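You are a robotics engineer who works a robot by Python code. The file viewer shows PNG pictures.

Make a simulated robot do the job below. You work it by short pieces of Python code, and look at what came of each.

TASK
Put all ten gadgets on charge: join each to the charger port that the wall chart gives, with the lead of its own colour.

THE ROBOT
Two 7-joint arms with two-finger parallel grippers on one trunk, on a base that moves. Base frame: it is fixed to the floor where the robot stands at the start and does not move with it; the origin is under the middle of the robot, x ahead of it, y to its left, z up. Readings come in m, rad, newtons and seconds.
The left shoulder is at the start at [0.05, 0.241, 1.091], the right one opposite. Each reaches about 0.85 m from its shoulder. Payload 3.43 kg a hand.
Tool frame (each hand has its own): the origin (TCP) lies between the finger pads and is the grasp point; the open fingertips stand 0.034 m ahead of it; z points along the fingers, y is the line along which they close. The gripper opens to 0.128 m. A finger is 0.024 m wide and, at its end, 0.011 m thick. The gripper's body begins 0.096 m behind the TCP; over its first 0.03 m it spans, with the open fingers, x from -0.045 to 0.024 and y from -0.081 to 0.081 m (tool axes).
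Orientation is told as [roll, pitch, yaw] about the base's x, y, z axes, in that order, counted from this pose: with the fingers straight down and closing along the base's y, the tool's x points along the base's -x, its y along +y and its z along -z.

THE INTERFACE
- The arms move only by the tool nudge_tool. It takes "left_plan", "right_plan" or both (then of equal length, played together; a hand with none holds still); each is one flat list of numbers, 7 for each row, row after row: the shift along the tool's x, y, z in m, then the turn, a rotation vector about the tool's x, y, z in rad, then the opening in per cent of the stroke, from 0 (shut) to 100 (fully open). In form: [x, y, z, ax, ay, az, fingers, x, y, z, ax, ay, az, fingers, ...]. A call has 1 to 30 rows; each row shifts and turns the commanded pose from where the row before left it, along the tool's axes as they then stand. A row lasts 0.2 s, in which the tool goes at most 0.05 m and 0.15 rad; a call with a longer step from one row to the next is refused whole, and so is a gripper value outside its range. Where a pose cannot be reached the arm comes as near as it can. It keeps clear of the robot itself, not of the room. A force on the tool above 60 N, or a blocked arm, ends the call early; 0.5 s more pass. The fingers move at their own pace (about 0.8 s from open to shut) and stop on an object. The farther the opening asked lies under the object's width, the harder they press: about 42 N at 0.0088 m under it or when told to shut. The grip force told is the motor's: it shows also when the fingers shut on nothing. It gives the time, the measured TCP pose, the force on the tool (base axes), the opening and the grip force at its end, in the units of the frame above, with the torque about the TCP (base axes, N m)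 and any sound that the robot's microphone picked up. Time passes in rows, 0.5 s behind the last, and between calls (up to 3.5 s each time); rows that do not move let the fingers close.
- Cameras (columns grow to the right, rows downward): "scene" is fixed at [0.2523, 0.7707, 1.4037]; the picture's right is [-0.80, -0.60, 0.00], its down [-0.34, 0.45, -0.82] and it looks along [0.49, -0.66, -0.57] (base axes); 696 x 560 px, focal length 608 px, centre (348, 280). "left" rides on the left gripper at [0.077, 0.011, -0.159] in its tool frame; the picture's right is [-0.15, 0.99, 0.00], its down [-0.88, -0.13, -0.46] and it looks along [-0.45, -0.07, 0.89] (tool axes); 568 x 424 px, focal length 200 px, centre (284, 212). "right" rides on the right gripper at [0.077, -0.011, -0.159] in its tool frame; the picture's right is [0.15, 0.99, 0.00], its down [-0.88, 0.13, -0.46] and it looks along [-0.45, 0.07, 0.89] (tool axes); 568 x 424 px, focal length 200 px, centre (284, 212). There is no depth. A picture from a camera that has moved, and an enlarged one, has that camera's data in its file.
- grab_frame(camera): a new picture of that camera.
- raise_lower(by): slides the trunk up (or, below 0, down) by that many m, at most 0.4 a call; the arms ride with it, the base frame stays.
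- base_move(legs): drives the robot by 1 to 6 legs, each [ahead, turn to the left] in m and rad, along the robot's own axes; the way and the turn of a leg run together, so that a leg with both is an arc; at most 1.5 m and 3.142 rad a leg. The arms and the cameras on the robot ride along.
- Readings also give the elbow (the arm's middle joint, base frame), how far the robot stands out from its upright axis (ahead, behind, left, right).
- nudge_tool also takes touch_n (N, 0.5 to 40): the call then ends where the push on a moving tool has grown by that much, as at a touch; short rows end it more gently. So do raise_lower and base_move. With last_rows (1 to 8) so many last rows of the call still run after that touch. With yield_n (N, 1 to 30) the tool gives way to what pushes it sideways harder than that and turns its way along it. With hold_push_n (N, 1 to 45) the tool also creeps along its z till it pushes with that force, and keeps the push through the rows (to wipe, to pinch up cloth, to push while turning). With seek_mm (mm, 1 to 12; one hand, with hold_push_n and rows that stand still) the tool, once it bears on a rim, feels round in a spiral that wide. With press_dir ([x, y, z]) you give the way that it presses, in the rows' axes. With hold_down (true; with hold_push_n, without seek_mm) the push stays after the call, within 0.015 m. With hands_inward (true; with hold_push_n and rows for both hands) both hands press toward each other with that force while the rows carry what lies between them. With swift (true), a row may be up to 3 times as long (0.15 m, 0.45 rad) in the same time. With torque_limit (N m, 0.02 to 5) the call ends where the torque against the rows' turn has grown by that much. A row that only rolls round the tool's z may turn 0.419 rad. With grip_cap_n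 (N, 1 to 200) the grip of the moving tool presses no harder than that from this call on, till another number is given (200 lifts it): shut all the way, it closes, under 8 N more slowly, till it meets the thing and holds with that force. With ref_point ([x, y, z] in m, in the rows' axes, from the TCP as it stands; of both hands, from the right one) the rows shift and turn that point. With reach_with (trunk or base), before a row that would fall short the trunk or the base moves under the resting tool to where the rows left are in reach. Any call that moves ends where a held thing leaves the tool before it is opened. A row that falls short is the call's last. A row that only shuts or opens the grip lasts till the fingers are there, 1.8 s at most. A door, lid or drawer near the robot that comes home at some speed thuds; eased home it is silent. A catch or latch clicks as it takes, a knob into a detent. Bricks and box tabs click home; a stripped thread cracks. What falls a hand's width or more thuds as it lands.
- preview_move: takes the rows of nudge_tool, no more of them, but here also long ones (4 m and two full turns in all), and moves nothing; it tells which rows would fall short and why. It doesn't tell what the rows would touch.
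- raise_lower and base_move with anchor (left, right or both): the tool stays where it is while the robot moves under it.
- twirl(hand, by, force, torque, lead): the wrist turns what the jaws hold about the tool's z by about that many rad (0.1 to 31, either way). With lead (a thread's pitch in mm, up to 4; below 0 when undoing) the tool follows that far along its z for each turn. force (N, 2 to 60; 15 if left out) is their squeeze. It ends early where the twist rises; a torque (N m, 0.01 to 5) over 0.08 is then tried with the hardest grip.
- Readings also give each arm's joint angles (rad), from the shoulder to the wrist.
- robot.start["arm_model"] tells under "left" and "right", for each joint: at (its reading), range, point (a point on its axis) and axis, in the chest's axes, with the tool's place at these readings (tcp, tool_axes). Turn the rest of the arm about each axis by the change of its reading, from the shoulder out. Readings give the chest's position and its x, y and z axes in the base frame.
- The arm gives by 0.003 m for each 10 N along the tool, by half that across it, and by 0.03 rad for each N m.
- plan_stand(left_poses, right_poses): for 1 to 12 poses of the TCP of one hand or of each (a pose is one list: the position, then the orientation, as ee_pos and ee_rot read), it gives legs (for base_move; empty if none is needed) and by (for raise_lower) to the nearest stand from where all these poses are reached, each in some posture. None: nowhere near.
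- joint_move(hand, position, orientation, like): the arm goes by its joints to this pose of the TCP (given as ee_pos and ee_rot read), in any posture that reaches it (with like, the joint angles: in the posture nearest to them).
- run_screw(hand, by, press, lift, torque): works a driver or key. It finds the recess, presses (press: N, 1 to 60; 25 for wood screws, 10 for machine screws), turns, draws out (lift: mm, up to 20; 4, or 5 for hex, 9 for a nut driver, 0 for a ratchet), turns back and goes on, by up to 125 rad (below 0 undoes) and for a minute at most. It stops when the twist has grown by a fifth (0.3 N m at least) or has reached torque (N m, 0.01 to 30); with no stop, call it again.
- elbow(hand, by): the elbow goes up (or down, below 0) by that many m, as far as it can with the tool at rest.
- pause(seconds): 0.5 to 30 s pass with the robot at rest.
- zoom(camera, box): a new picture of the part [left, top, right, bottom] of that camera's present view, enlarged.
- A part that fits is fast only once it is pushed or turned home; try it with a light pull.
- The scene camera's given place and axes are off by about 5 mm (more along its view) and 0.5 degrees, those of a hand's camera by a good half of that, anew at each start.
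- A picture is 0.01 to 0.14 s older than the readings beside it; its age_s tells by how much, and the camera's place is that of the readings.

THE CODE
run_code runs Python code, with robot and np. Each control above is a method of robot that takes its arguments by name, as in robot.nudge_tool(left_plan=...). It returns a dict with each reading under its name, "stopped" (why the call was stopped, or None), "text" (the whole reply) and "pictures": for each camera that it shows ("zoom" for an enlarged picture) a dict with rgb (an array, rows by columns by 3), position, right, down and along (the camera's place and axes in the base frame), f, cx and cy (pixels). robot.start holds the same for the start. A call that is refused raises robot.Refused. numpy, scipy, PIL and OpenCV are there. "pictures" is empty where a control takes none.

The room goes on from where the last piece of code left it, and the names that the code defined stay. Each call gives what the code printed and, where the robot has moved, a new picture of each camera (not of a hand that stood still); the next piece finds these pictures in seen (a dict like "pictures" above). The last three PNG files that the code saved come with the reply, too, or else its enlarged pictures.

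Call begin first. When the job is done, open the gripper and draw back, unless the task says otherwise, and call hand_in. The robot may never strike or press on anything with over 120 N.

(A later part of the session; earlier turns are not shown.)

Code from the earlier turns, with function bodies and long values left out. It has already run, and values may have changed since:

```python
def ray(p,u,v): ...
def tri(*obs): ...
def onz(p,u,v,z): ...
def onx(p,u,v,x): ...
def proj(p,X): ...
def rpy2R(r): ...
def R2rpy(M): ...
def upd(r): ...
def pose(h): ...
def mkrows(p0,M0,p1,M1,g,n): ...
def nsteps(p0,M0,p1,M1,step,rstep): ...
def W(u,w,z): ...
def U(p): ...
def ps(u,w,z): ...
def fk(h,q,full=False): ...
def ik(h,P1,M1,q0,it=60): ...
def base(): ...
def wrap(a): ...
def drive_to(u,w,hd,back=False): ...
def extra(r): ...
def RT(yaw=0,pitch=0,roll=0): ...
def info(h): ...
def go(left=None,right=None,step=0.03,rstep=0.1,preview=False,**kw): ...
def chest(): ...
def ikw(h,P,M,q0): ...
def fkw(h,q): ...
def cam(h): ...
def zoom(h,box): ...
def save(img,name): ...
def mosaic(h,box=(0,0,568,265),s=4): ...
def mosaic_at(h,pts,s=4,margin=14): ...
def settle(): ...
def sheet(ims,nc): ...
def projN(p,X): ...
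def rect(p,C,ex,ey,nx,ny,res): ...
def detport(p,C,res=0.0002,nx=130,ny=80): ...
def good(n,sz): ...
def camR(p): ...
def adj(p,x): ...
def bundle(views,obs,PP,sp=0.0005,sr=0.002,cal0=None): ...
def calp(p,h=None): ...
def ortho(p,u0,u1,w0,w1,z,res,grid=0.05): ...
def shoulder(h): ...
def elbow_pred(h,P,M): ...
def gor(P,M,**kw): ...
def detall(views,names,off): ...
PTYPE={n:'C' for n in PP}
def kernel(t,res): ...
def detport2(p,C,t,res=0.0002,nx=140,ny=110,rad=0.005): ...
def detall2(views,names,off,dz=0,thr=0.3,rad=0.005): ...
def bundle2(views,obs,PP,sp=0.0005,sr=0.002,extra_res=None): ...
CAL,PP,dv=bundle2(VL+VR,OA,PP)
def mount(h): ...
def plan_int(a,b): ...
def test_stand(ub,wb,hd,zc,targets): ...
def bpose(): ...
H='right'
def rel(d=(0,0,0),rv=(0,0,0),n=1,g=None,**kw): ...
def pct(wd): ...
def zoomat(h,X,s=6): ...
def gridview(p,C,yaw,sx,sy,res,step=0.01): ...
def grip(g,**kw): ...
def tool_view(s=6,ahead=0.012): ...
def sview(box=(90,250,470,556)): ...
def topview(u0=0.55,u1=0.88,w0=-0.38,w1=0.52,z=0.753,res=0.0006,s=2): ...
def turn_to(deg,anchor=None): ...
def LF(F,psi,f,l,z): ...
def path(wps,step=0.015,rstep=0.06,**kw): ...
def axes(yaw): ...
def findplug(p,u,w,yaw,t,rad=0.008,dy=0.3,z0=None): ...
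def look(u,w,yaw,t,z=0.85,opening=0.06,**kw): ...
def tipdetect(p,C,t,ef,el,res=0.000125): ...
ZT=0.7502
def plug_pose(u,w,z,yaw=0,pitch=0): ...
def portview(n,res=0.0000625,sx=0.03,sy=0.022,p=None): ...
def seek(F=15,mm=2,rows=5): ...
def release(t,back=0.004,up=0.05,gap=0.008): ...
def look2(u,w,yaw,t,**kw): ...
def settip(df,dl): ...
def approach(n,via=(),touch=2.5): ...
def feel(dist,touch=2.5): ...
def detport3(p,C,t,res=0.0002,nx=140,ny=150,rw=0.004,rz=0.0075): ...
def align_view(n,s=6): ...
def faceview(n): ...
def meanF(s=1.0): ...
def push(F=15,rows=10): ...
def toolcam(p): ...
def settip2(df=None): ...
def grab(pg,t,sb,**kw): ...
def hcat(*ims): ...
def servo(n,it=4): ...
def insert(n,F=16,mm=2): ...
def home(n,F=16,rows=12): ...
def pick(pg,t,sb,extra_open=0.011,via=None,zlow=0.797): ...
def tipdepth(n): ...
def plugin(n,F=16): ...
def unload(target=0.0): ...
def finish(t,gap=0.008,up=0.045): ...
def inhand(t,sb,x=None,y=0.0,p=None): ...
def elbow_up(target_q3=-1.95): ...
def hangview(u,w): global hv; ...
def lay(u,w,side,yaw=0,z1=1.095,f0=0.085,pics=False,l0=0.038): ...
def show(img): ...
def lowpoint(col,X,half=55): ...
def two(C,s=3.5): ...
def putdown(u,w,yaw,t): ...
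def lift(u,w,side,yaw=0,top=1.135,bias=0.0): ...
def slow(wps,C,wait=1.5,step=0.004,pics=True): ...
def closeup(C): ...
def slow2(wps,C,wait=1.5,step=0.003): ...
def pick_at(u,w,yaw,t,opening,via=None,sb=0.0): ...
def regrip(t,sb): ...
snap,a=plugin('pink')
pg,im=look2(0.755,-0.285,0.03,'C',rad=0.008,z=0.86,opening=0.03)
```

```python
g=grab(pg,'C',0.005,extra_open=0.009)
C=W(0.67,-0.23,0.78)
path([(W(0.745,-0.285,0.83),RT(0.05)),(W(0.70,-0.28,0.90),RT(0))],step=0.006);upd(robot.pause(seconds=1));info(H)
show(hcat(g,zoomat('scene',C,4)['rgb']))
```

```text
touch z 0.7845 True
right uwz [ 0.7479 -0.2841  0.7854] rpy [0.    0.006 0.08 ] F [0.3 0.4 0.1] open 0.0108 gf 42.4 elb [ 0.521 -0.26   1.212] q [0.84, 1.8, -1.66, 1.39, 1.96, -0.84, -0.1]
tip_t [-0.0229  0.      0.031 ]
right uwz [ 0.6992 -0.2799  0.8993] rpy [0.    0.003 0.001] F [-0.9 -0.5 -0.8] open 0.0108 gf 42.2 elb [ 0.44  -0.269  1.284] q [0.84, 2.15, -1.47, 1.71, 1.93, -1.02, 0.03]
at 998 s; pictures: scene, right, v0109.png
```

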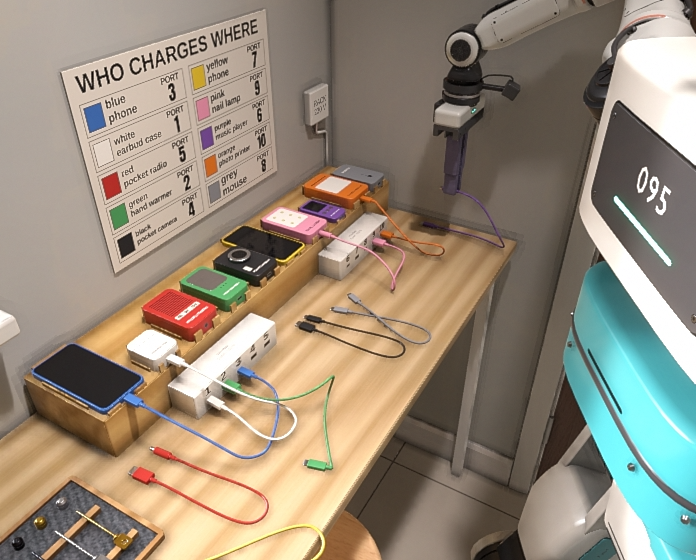

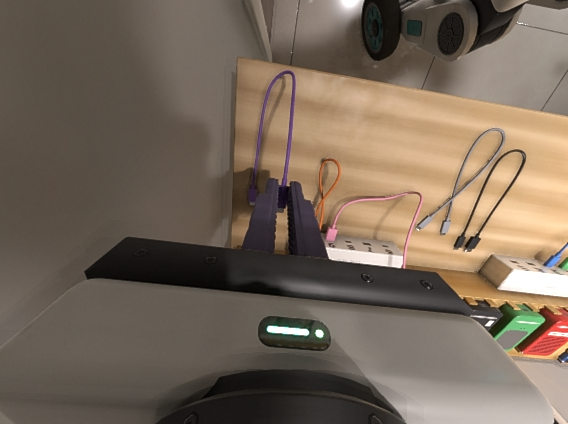

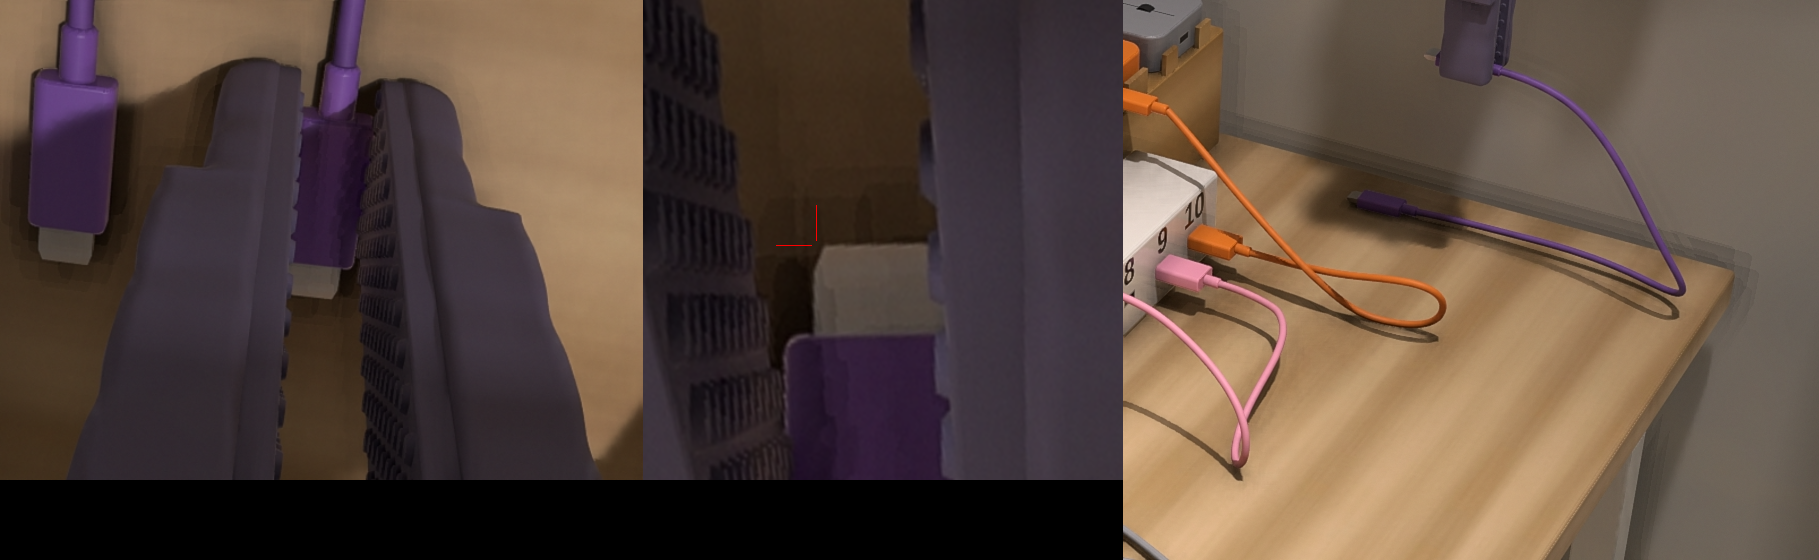

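```python
C=W(0.66,-0.2,0.78)
ims=[]
for (u,w,z,yw) in [(0.65,-0.14,0.90,0.2),(0.635,-0.04,0.90,0.3),(0.63,0.02,0.90,0.4)]:
    path([(W(u,w,z),RT(yw))],step=0.006,rstep=0.03);upd(robot.pause(seconds=1));info(H)
    ims.append(zoomat('scene',C,3)['rgb'])
show(hcat(*ims))
```

```text
right uwz [ 0.6507 -0.1404  0.8985] rpy [-0.003 -0.007  0.201] F [-1.   0.2 -0.2] open 0.0108 gf 41.5 elb [ 0.436 -0.263  1.308] q [0.76, 2.21, -1.34, 2.23, 1.68, -0.94, 0.4]
right uwz [ 0.6351 -0.0413  0.9014] rpy [0.001 0.    0.301] F [-0.6  0.6 -0.2] open 0.0108 gf 42.1 elb [ 0.485 -0.26   1.28 ] q [0.7, 2.02, -1.12, 2.42, 1.53, -1.08, 0.76]
right uwz [0.6282 0.0203 0.9002] rpy [-0.003 -0.003  0.402] F [-0.5  0.1 -0.2] open 0.0108 gf 42.0 elb [ 0.54  -0.253  1.229] q [0.68, 1.77, -0.97, 2.47, 1.44, -1.28, 0.92]
at 1013 s; pictures: scene, right, v0110.png
```

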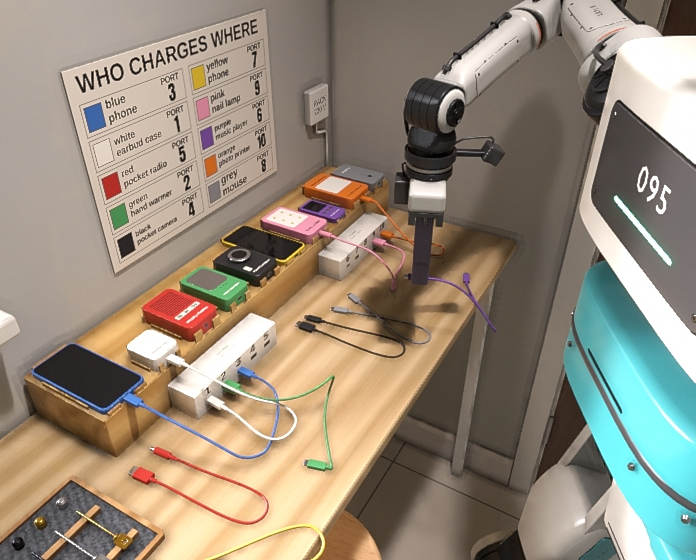

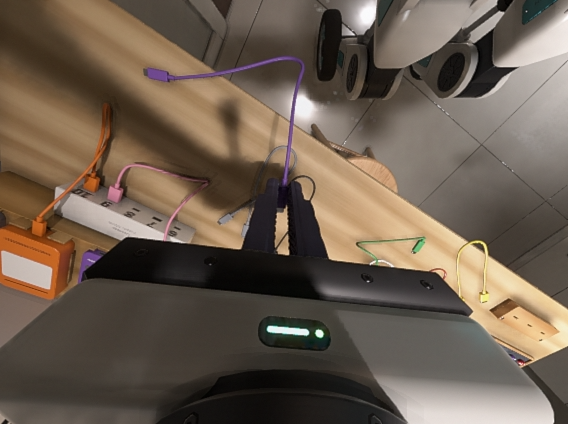

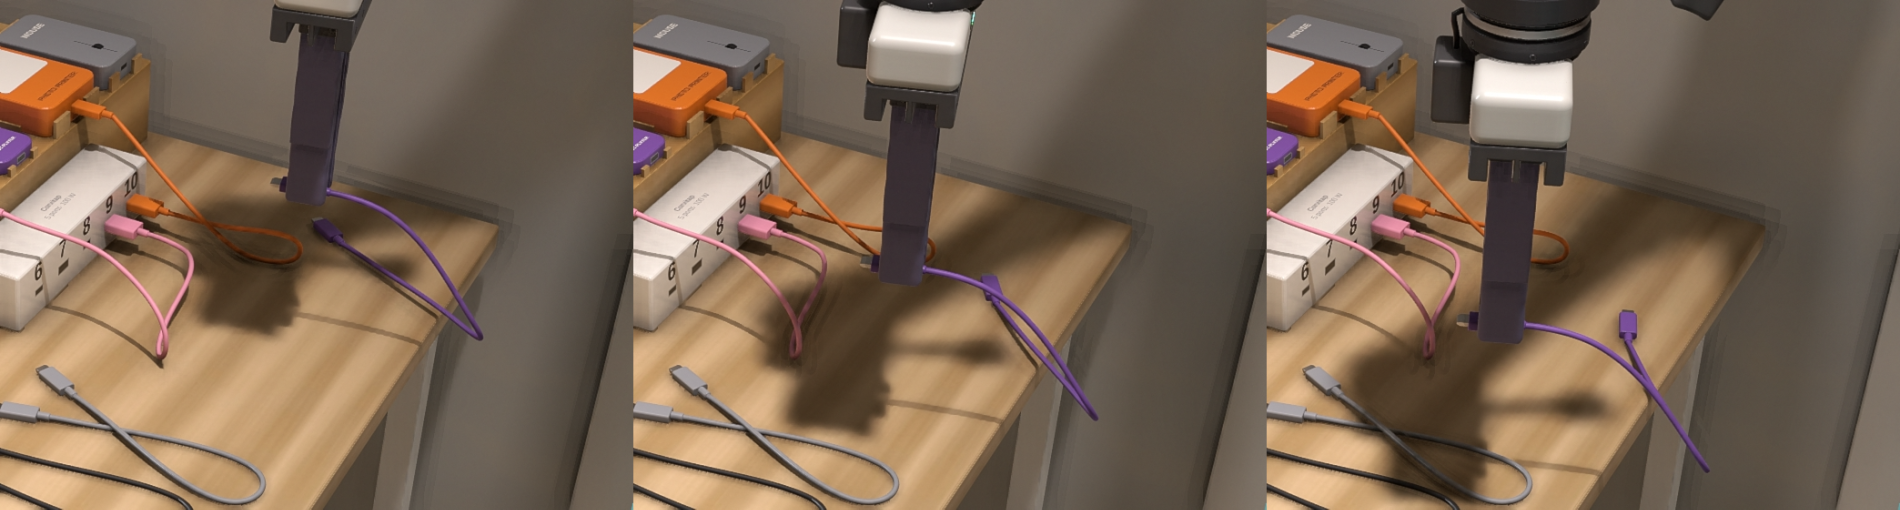

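```python
C=W(0.68,-0.15,0.78)
ims=[]
for (u,w,z,yw) in [(0.70,-0.04,0.89,0.2),(0.755,-0.115,0.88,0),(0.775,-0.115,0.83,0)]:
    path([(W(u,w,z),RT(yw))],step=0.005,rstep=0.03);upd(robot.pause(seconds=1));info(H)
    ims.append(zoomat('scene',C,3)['rgb'])
show(hcat(*ims))
```

```text
right uwz [ 0.7013 -0.0388  0.8901] rpy [-0.004  0.002  0.2  ] F [ 0.8  1.1 -0.4] open 0.0108 gf 42.2 elb [ 0.529 -0.256  1.24 ] q [0.66, 1.84, -1.02, 2.18, 1.56, -1.18, 0.77]
right uwz [ 0.7557 -0.1156  0.8788] rpy [-0.002  0.003  0.002] F [ 0.2 -0.  -0.1] open 0.0108 gf 41.9 elb [ 0.522 -0.259  1.24 ] q [0.68, 1.85, -1.1, 1.88, 1.67, -1.13, 0.62]
right uwz [ 0.7746 -0.115   0.8319] rpy [ 0.005 -0.003  0.001] F [ 1.3 -0.3 -0.2] open 0.0108 gf 41.7 elb [ 0.544 -0.251  1.212] q [0.64, 1.73, -1.14, 1.76, 1.61, -1.06, 0.61]
at 1027 s; pictures: scene, right, v0111.png
```

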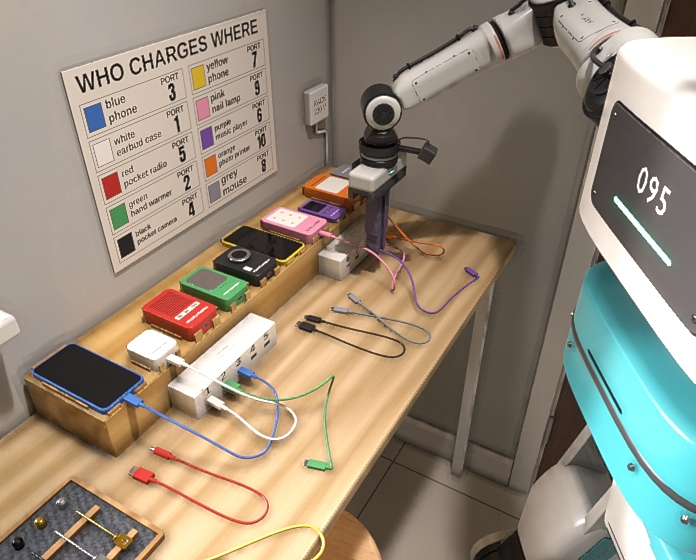

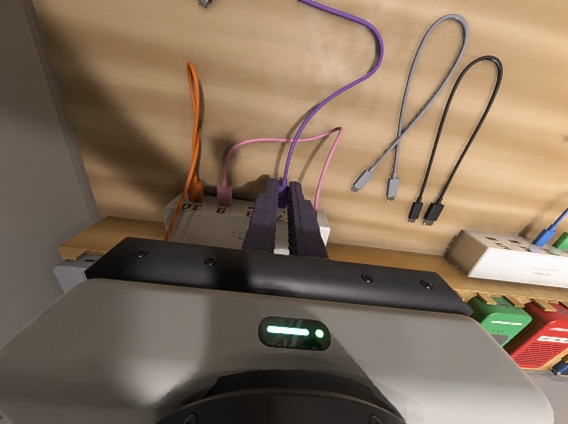

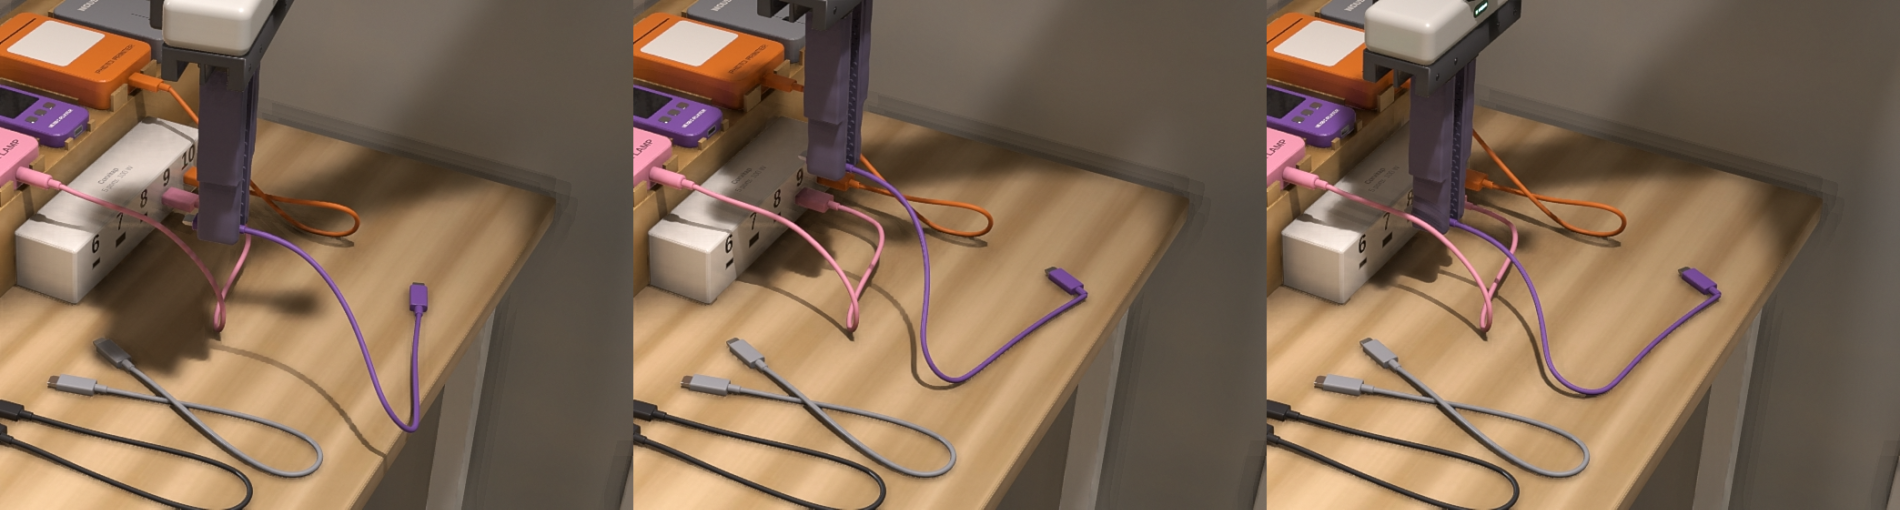

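```python
pu=U(PP['p6']);print(pu,PTYPE['p6'])
path([plug_pose(0.797,-0.112,0.772)],step=0.005)
path([plug_pose(0.799,pu[1],0.771)],step=0.004);settle();info(H)
e,im=approach('p6')
im2,ok,dw,dz=servo('p6');print(ok,dw,dz)
show(hcat(im,im2,zoomat('scene',W(0.74,-0.1,0.78),4)['rgb']))
```

```text
[ 0.8126 -0.0794  0.7694] C
right uwz [ 0.7765 -0.0783  0.801 ] rpy [0.007 0.009 0.002] F [-0.4  0.3 -0.9] open 0.0108 gf 41.8 elb [ 0.568 -0.238  1.184] q [0.62, 1.61, -1.13, 1.74, 1.52, -1.08, 0.71]
right uwz [ 0.7826 -0.0783  0.8005] rpy [-0.001  0.007  0.004] F [ 0.  -0.5  0.1] open 0.0108 gf 41.8 elb [ 0.567 -0.237  1.18 ] q [0.63, 1.59, -1.12, 1.72, 1.51, -1.09, 0.7]
p6 score 0.41 port-map [0.  0.5 0.1] port-tip [ 7.6  0.3 -0.7] by ee [ 7.4 -1.1  0.1] ypr [ 0.    -0.001 -0.002]
p6 score 0.41 port-map [0.  0.5 0.1] port-tip [ 7.6  0.3 -0.7] by ee [ 7.4 -1.1  0.1] ypr [ 0.    -0.001 -0.002]
p6 score 0.40 port-map [-0.3  0.8 -0.1] port-tip [5.8 0.8 0.5] by ee [ 6.6 -0.1  0.7] ypr [ 0.001 -0.001 -0.001]
p6 score 0.39 port-map [-0.3  0.9 -0.1] port-tip [5.9 0.8 0.4] by ee [ 6.6 -0.1  0.6] ypr [ 0.001 -0.001 -0.001]
p6 score 0.37 port-map [-0.4  0.9 -0.1] port-tip [ 5.4 -1.1 -0. ] by ee [ 4.5 -1.8  0.6] ypr [ 0.003 -0.001  0.   ]
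True -0.0010551979516533036 0.0001683895420567649
at 1037 s; pictures: scene, right, v0112.png
```

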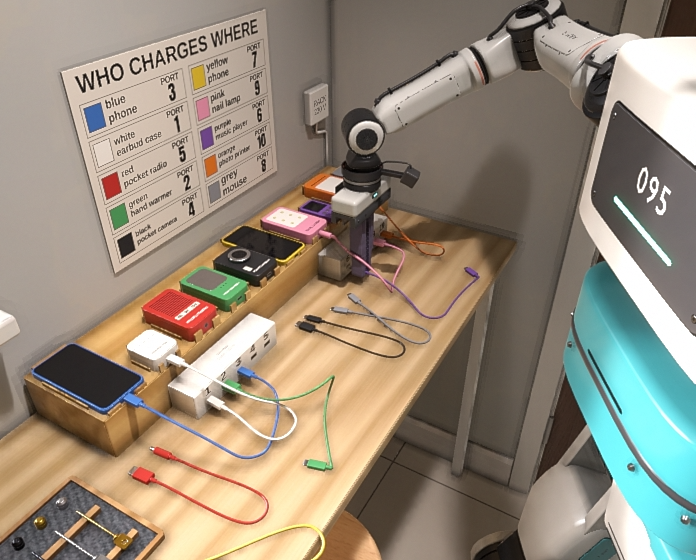

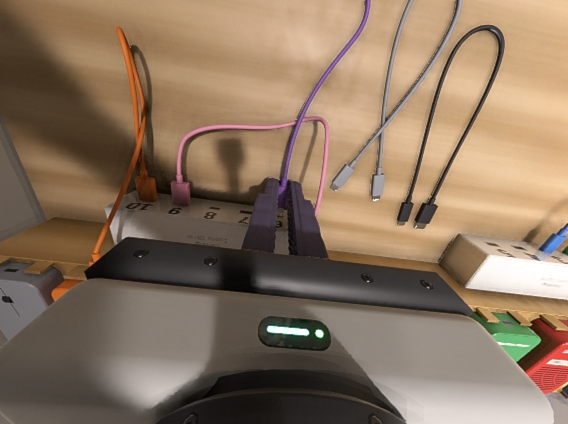

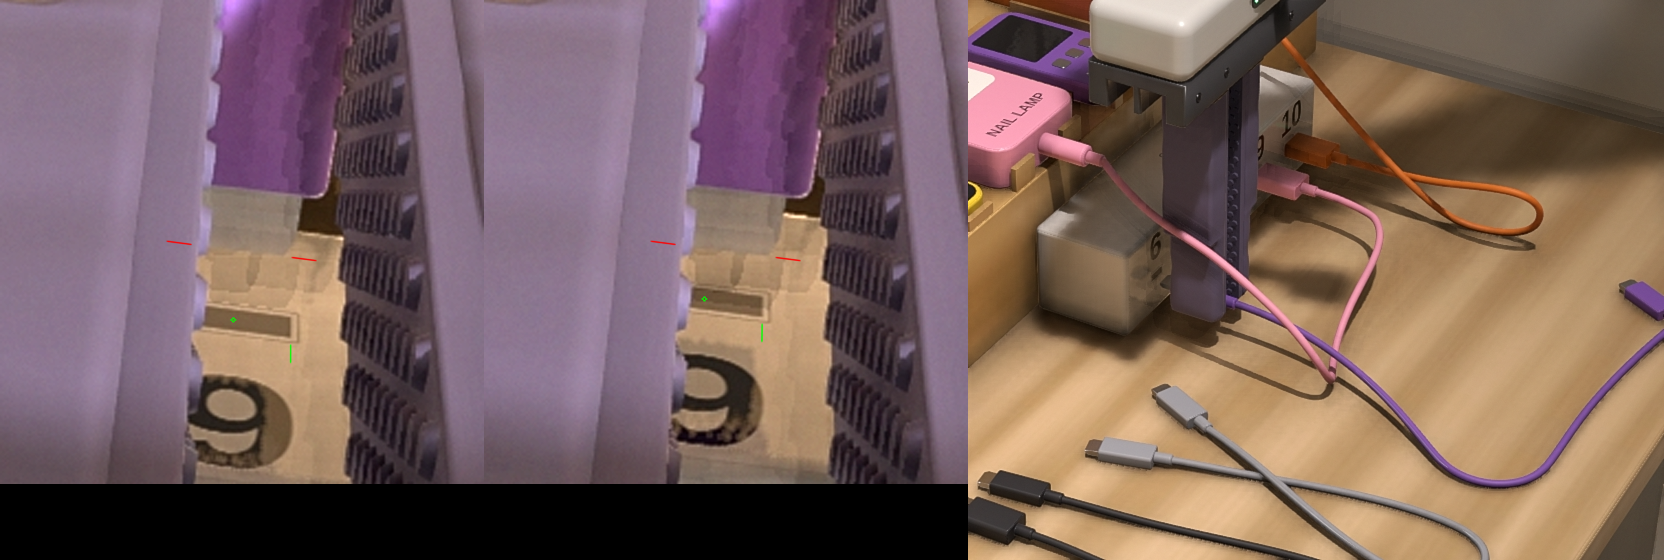

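```python
im2,ok,dw,dz=servo('p6',it=5);print(ok,dw,dz)
if abs(dw)<0.0007 and abs(dz)<0.0007:
    snap,a=plugin('p6');print(snap);show(hcat(im2,a,faceview('p6')))
```

```text
p6 score 0.37 port-map [-0.4  0.9 -0.1] port-tip [ 5.4 -1.1 -0. ] by ee [ 4.5 -1.8  0.6] ypr [ 0.003 -0.001  0.   ]
p6 score 0.39 port-map [-0.4  2.  -0.1] port-tip [ 7.2 -0.  -0.3] by ee [ 6.1 -0.7 -0.3] ypr [ 0.002 -0.    -0.001]
True -6.633843709105539e-06 3.6975129899230496e-05
advance [5.4 0.8 0.8] tip-port [-0.8  1.4  1. ] clock 1040.0 snap False
right uwz [ 0.7894 -0.078   0.8017] rpy [-0.002  0.013  0.002] F [-6.6 -0.3  3.8] open 0.0108 gf 42.0 elb [ 0.573 -0.236  1.172] q [0.64, 1.56, -1.1, 1.68, 1.52, -1.13, 0.68]
False
at 1040 s; pictures: scene, right, v0113.png
```

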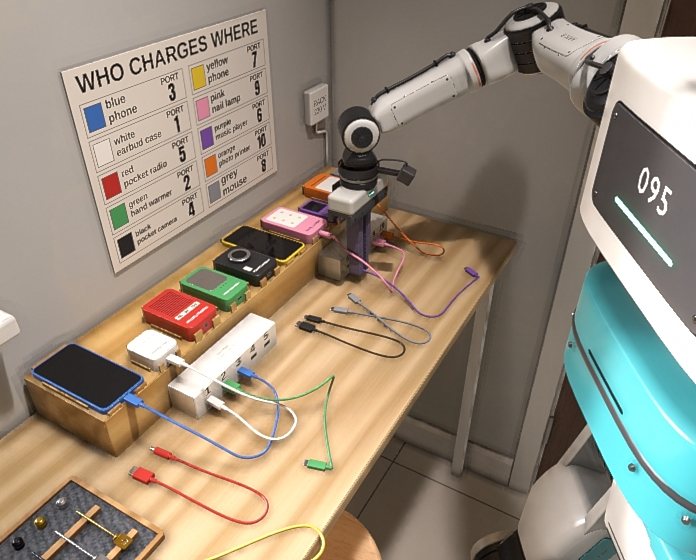

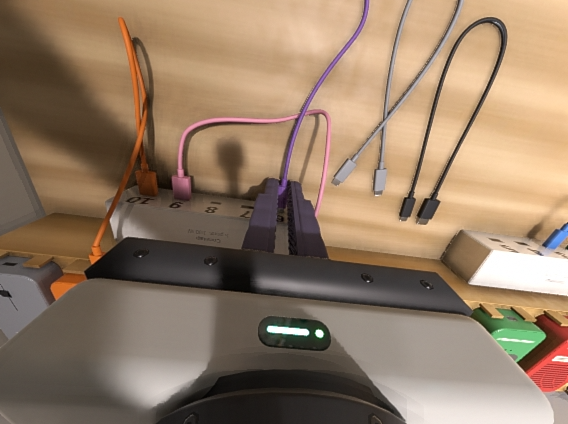

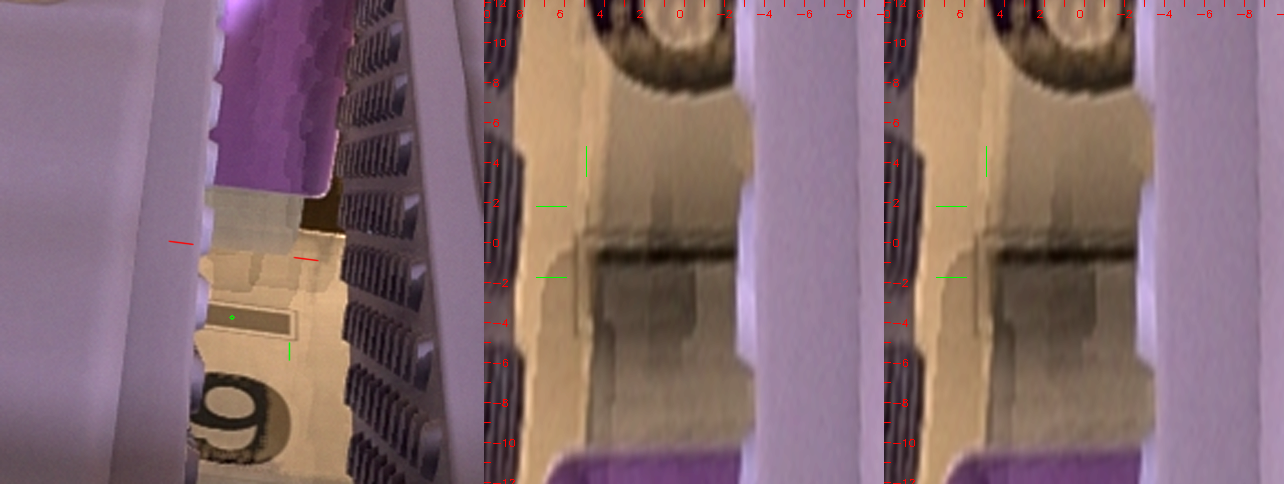

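```python
snap=home('p6',16,12);show(faceview('p6'))
```

```text
>> heard: snap
advance [ 6.7 -1.   0.6] tip-port [5.4 0.4 1.2] clock 1042.6 snap True
right uwz [ 0.7961 -0.079   0.8023] rpy [-0.003  0.031  0.004] F [-17.1  -0.    5.9] open 0.0108 gf 42.3 elb [ 0.579 -0.228  1.163] q [0.65, 1.53, -1.09, 1.63, 1.53, -1.17, 0.65]
at 1043 s; pictures: scene, right, v0114.png
```

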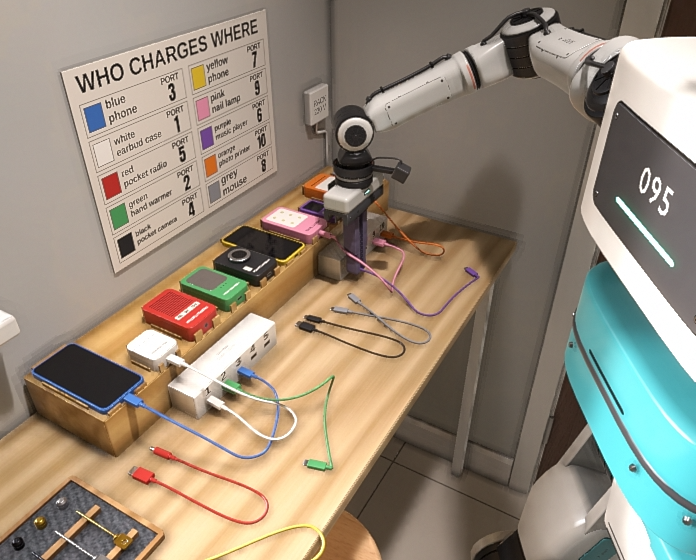

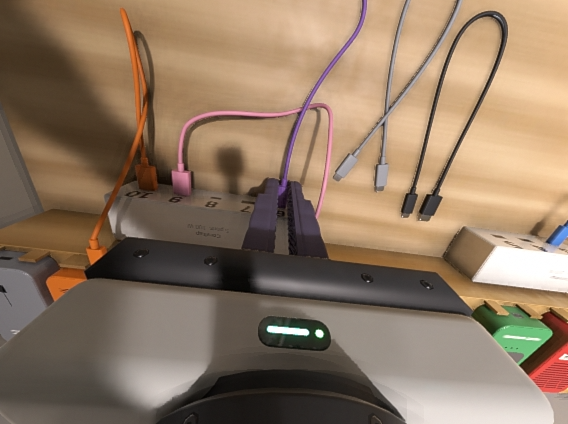

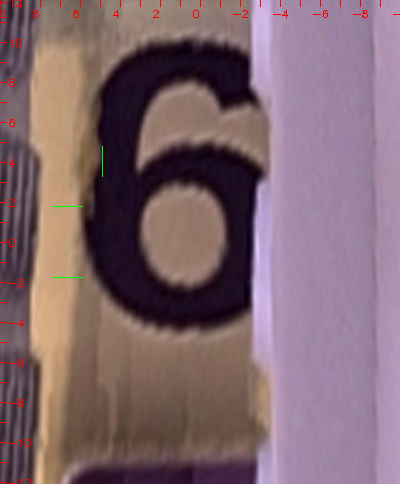

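```python
finish('C',gap=0.007,up=0.014)
rel((-0.005,-0.025,0.01),n=4);rel((0,0,0.07),n=5)
path([(W(0.74,-0.06,0.95),RT(0,-0.1))],step=0.02);upd(robot.pause(seconds=1.5));info(H)
show(ortho(calp(mosaic(H,(0,0,568,212),4),H),0.56,0.88,-0.30,0.16,ZT+0.003,0.00035))
show(hcat(zoomat('scene',W(0.72,-0.1,0.78),3)['rgb']))
```

```text
pull test [ 2.6 -0.4 -0.5] moved mm [-0.1  0.1 -0.1]
rest [-0.8 -0.9 -0. ]
right uwz [ 0.7398 -0.0604  0.9494] rpy [ 0.002 -0.102  0.004] F [ 0.6  0.  -0.6] open 0.0188 gf 0.1 elb [ 0.503 -0.263  1.258] q [0.76, 1.93, -0.94, 2.12, 1.64, -1.24, 0.84]
at 1062 s; pictures: scene, right, v0115.png, v0116.png
```

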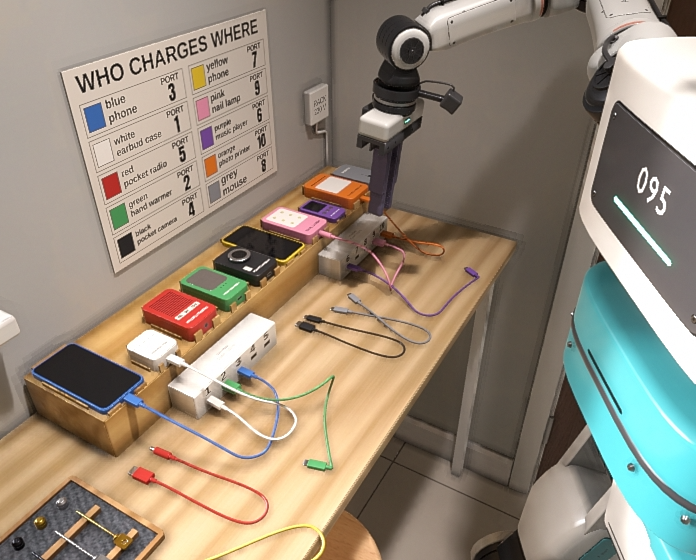

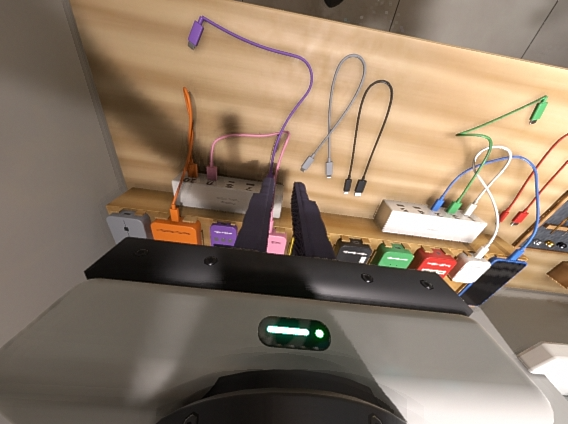

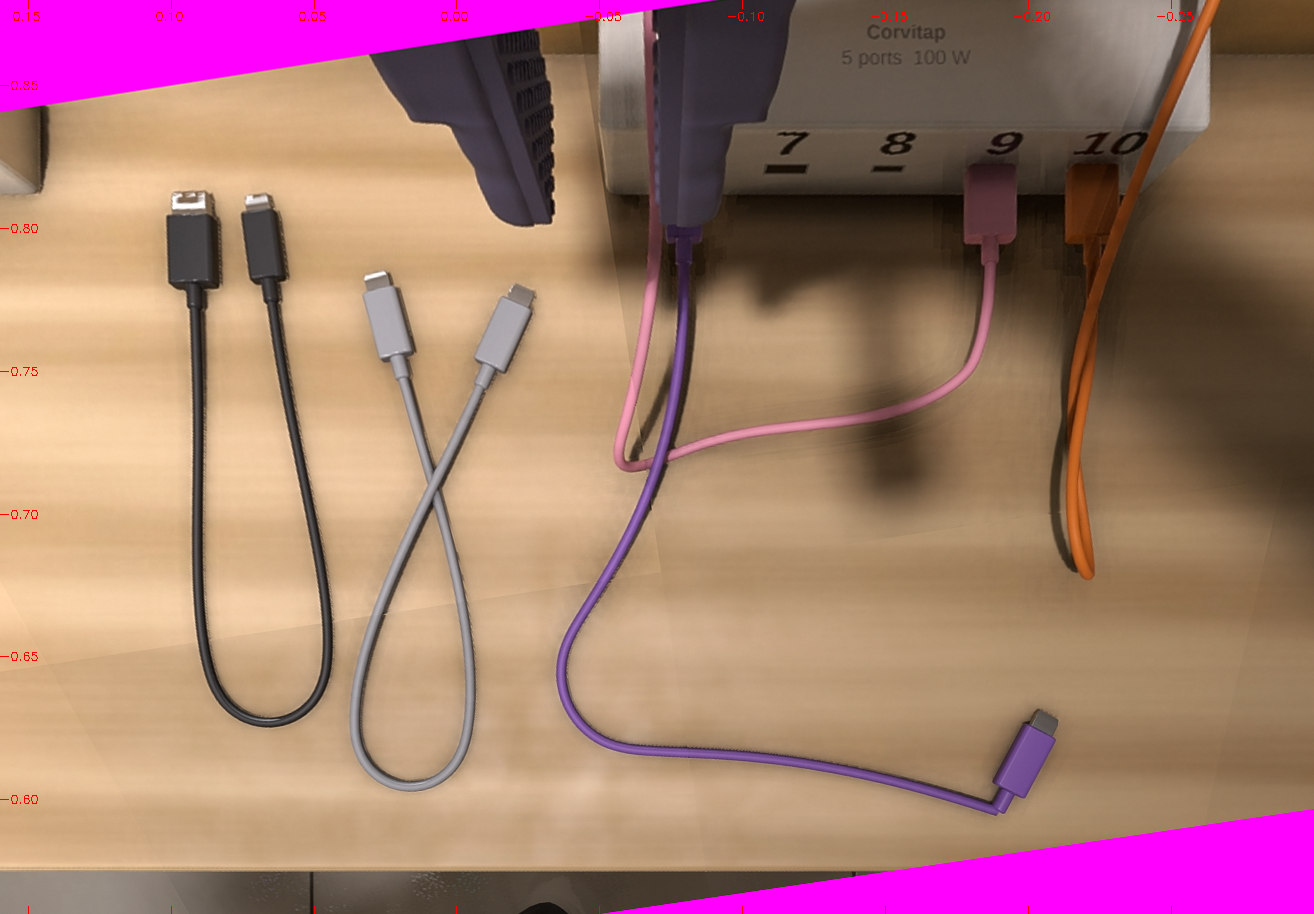

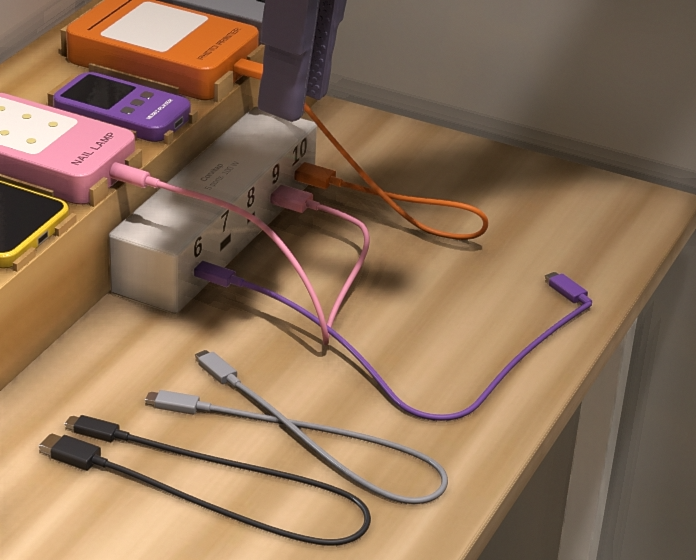

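```python
pg,im=look2(0.763,-0.017,-0.45,'C',rad=0.008,z=0.86,opening=0.03);info(H);show(im)
```

```text
plug [ 0.7619 -0.0146 -0.42  ]
right uwz [ 0.7587 -0.0177  0.8586] rpy [-0.002  0.001 -0.45 ] F [-0.   0.5  0.1] open 0.0297 gf 0.1 elb [ 0.574 -0.236  1.182] q [0.64, 1.59, -0.94, 1.94, 1.47, -1.28, 1.38]
at 1064 s; pictures: scene, right, v0117.png
```

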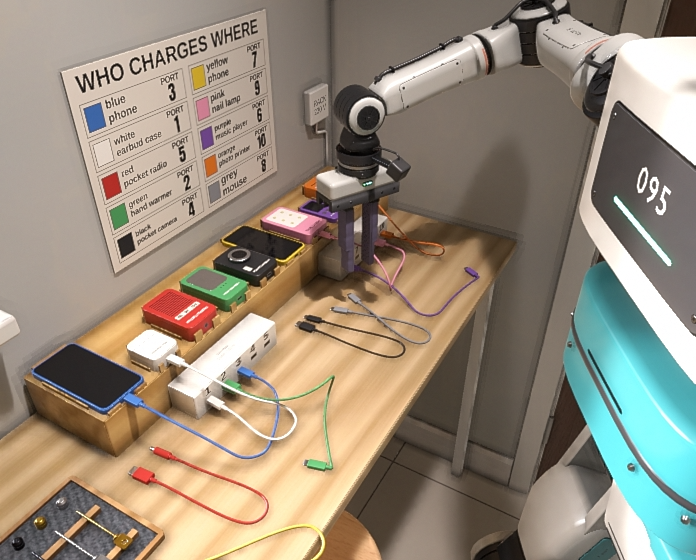

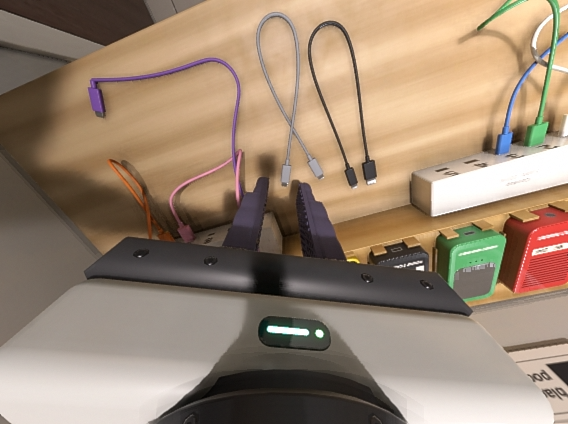

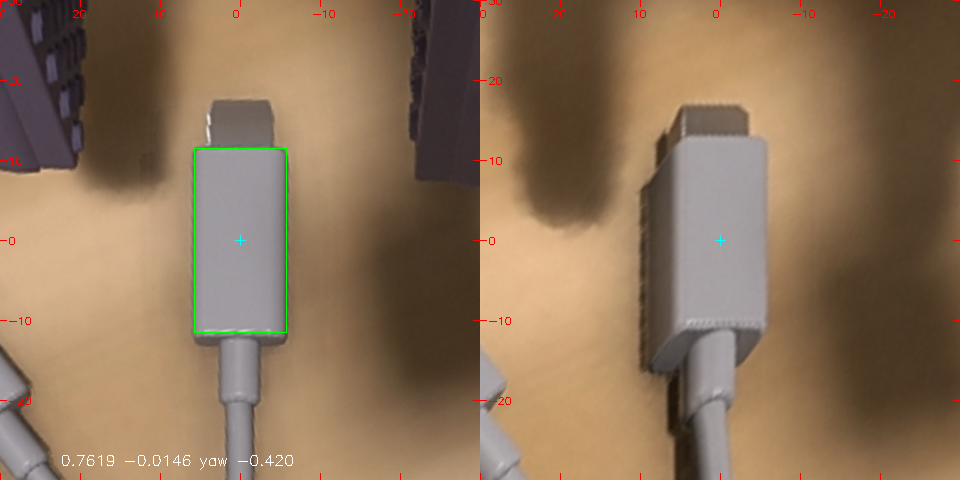

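```python
g=grab(pg,'C',0.005,extra_open=0.008)
C=W(0.70,-0.05,0.78);ims=[]
if g is not None:
  for (u,w,z,yw) in [(0.76,-0.015,0.88,-0.4),(0.765,-0.075,0.89,-0.3),(0.77,-0.14,0.875,-0.2)]:
    path([(W(u,w,z),RT(yw))],step=0.005,rstep=0.03);upd(robot.pause(seconds=1));info(H)
    ims.append(zoomat('scene',C,3)['rgb'])
  show(g);show(hcat(*ims))
```

```text
touch z 0.7834 True
right uwz [ 0.7574 -0.0128  0.7835] rpy [-0.    -0.001 -0.421] F [ 0.5  0.5 -0.8] open 0.0106 gf 41.7 elb [ 0.585 -0.223  1.146] q [0.54, 1.47, -1.01, 1.85, 1.35, -1.15, 1.37]
tip_t [-0.0242  0.      0.031 ]
right uwz [ 0.7608 -0.0161  0.8801] rpy [ 0.001 -0.001 -0.393] F [ 0.4 -0.4 -0.1] open 0.0106 gf 42.8 elb [ 0.569 -0.237  1.189] q [0.65, 1.6, -0.88, 1.95, 1.51, -1.34, 1.32]
right uwz [ 0.7648 -0.073   0.8896] rpy [ 0.006  0.002 -0.305] F [ 0.7  0.1 -0.3] open 0.0106 gf 41.5 elb [ 0.542 -0.248  1.226] q [0.63, 1.77, -0.95, 1.9, 1.63, -1.22, 1.04]
right uwz [ 0.7694 -0.1422  0.8758] rpy [-0.006  0.    -0.199] F [-0.2 -0.2  0.3] open 0.0106 gf 42.5 elb [ 0.525 -0.255  1.248] q [0.61, 1.86, -1.07, 1.78, 1.73, -1.1, 0.71]
at 1085 s; pictures: scene, right, v0118.png, v0119.png
```

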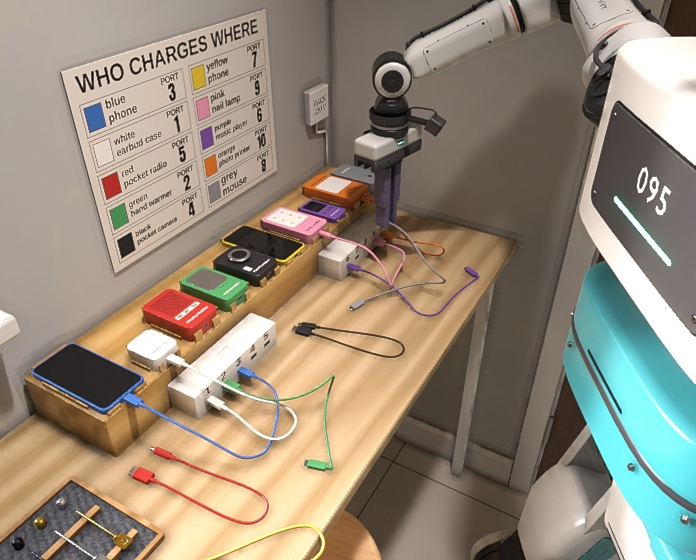

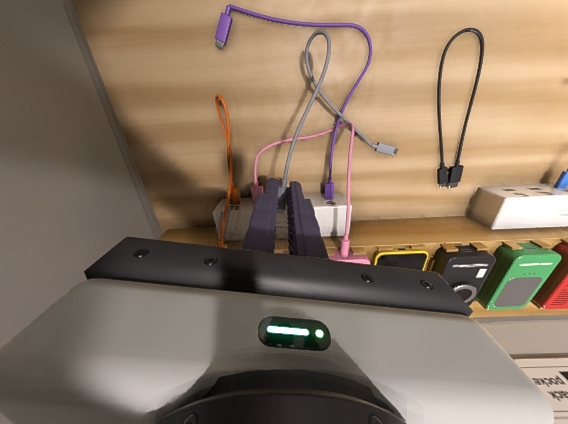

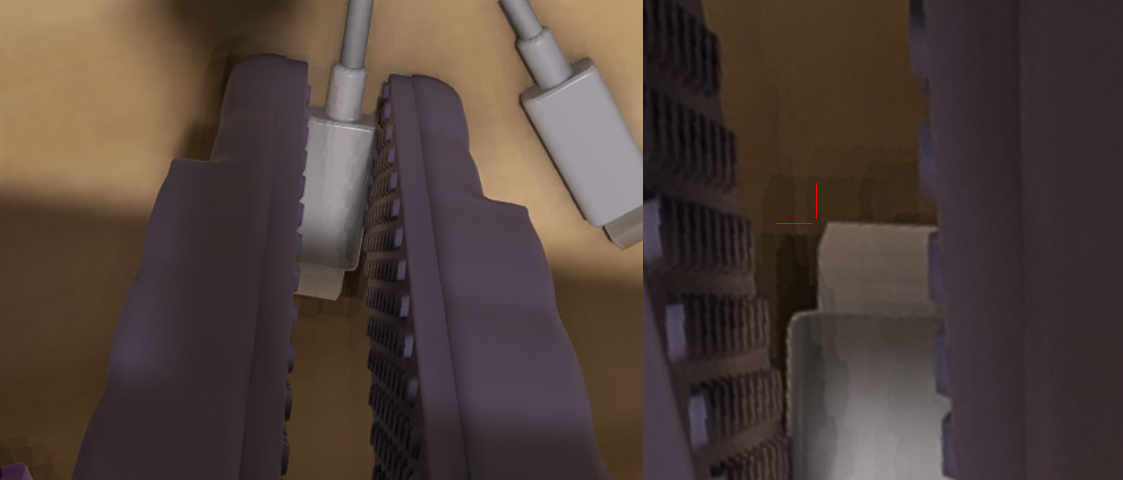

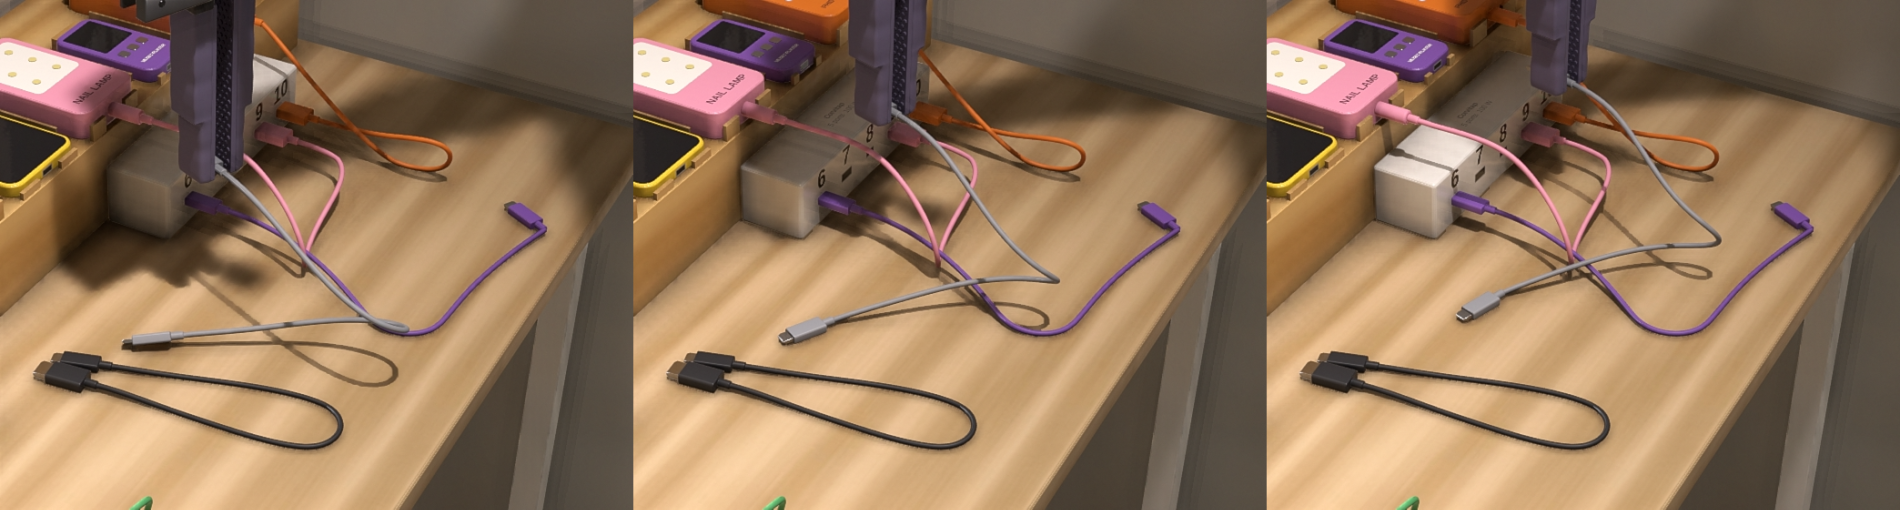

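```python
pu=U(PP['p8']);print(pu,PTYPE['p8'])
path([plug_pose(0.795,pu[1],0.80),plug_pose(0.797,pu[1],0.772)],step=0.004,rstep=0.02);settle()
e,im=approach('p8')
im2,ok,dw,dz=servo('p8',it=5);print(ok,dw,dz)
show(hcat(im,im2,zoomat('scene',W(0.72,-0.08,0.78),3.5)['rgb']))
```

```text
[ 0.8127 -0.1475  0.7694] C
right uwz [ 0.7812 -0.1482  0.7997] rpy [-0.005 -0.008  0.003] F [ 0.4 -0.  -0.2] open 0.0106 gf 41.8 elb [ 0.552 -0.246  1.208] q [0.55, 1.71, -1.16, 1.64, 1.66, -0.96, 0.49]
p8 score 0.43 port-map [-0.6  0.4 -0.3] port-tip [ 6.4  2.3 -0.3] by ee [7.  0.8 0.5] ypr [ 0.001 -0.008 -0.004]
p8 score 0.43 port-map [-0.6  0.3 -0.3] port-tip [ 6.4  2.3 -0.3] by ee [7.  0.8 0.5] ypr [ 0.001 -0.008 -0.004]
p8 score 0.42 port-map [0.3 1.1 0.2] port-tip [ 5.2  0.5 -1.5] by ee [ 4.8 -0.4 -2.6] ypr [ 0.001 -0.007 -0.005]
p8 score 0.43 port-map [ 0.8 -0.3  0.5] port-tip [ 6.5  0.1 -1. ] by ee [ 6.7 -1.2 -1.2] ypr [ 0.    -0.008 -0.004]
True 0.0001077614511814834 -0.000223550462732779
at 1094 s; pictures: scene, right, v0120.png
```

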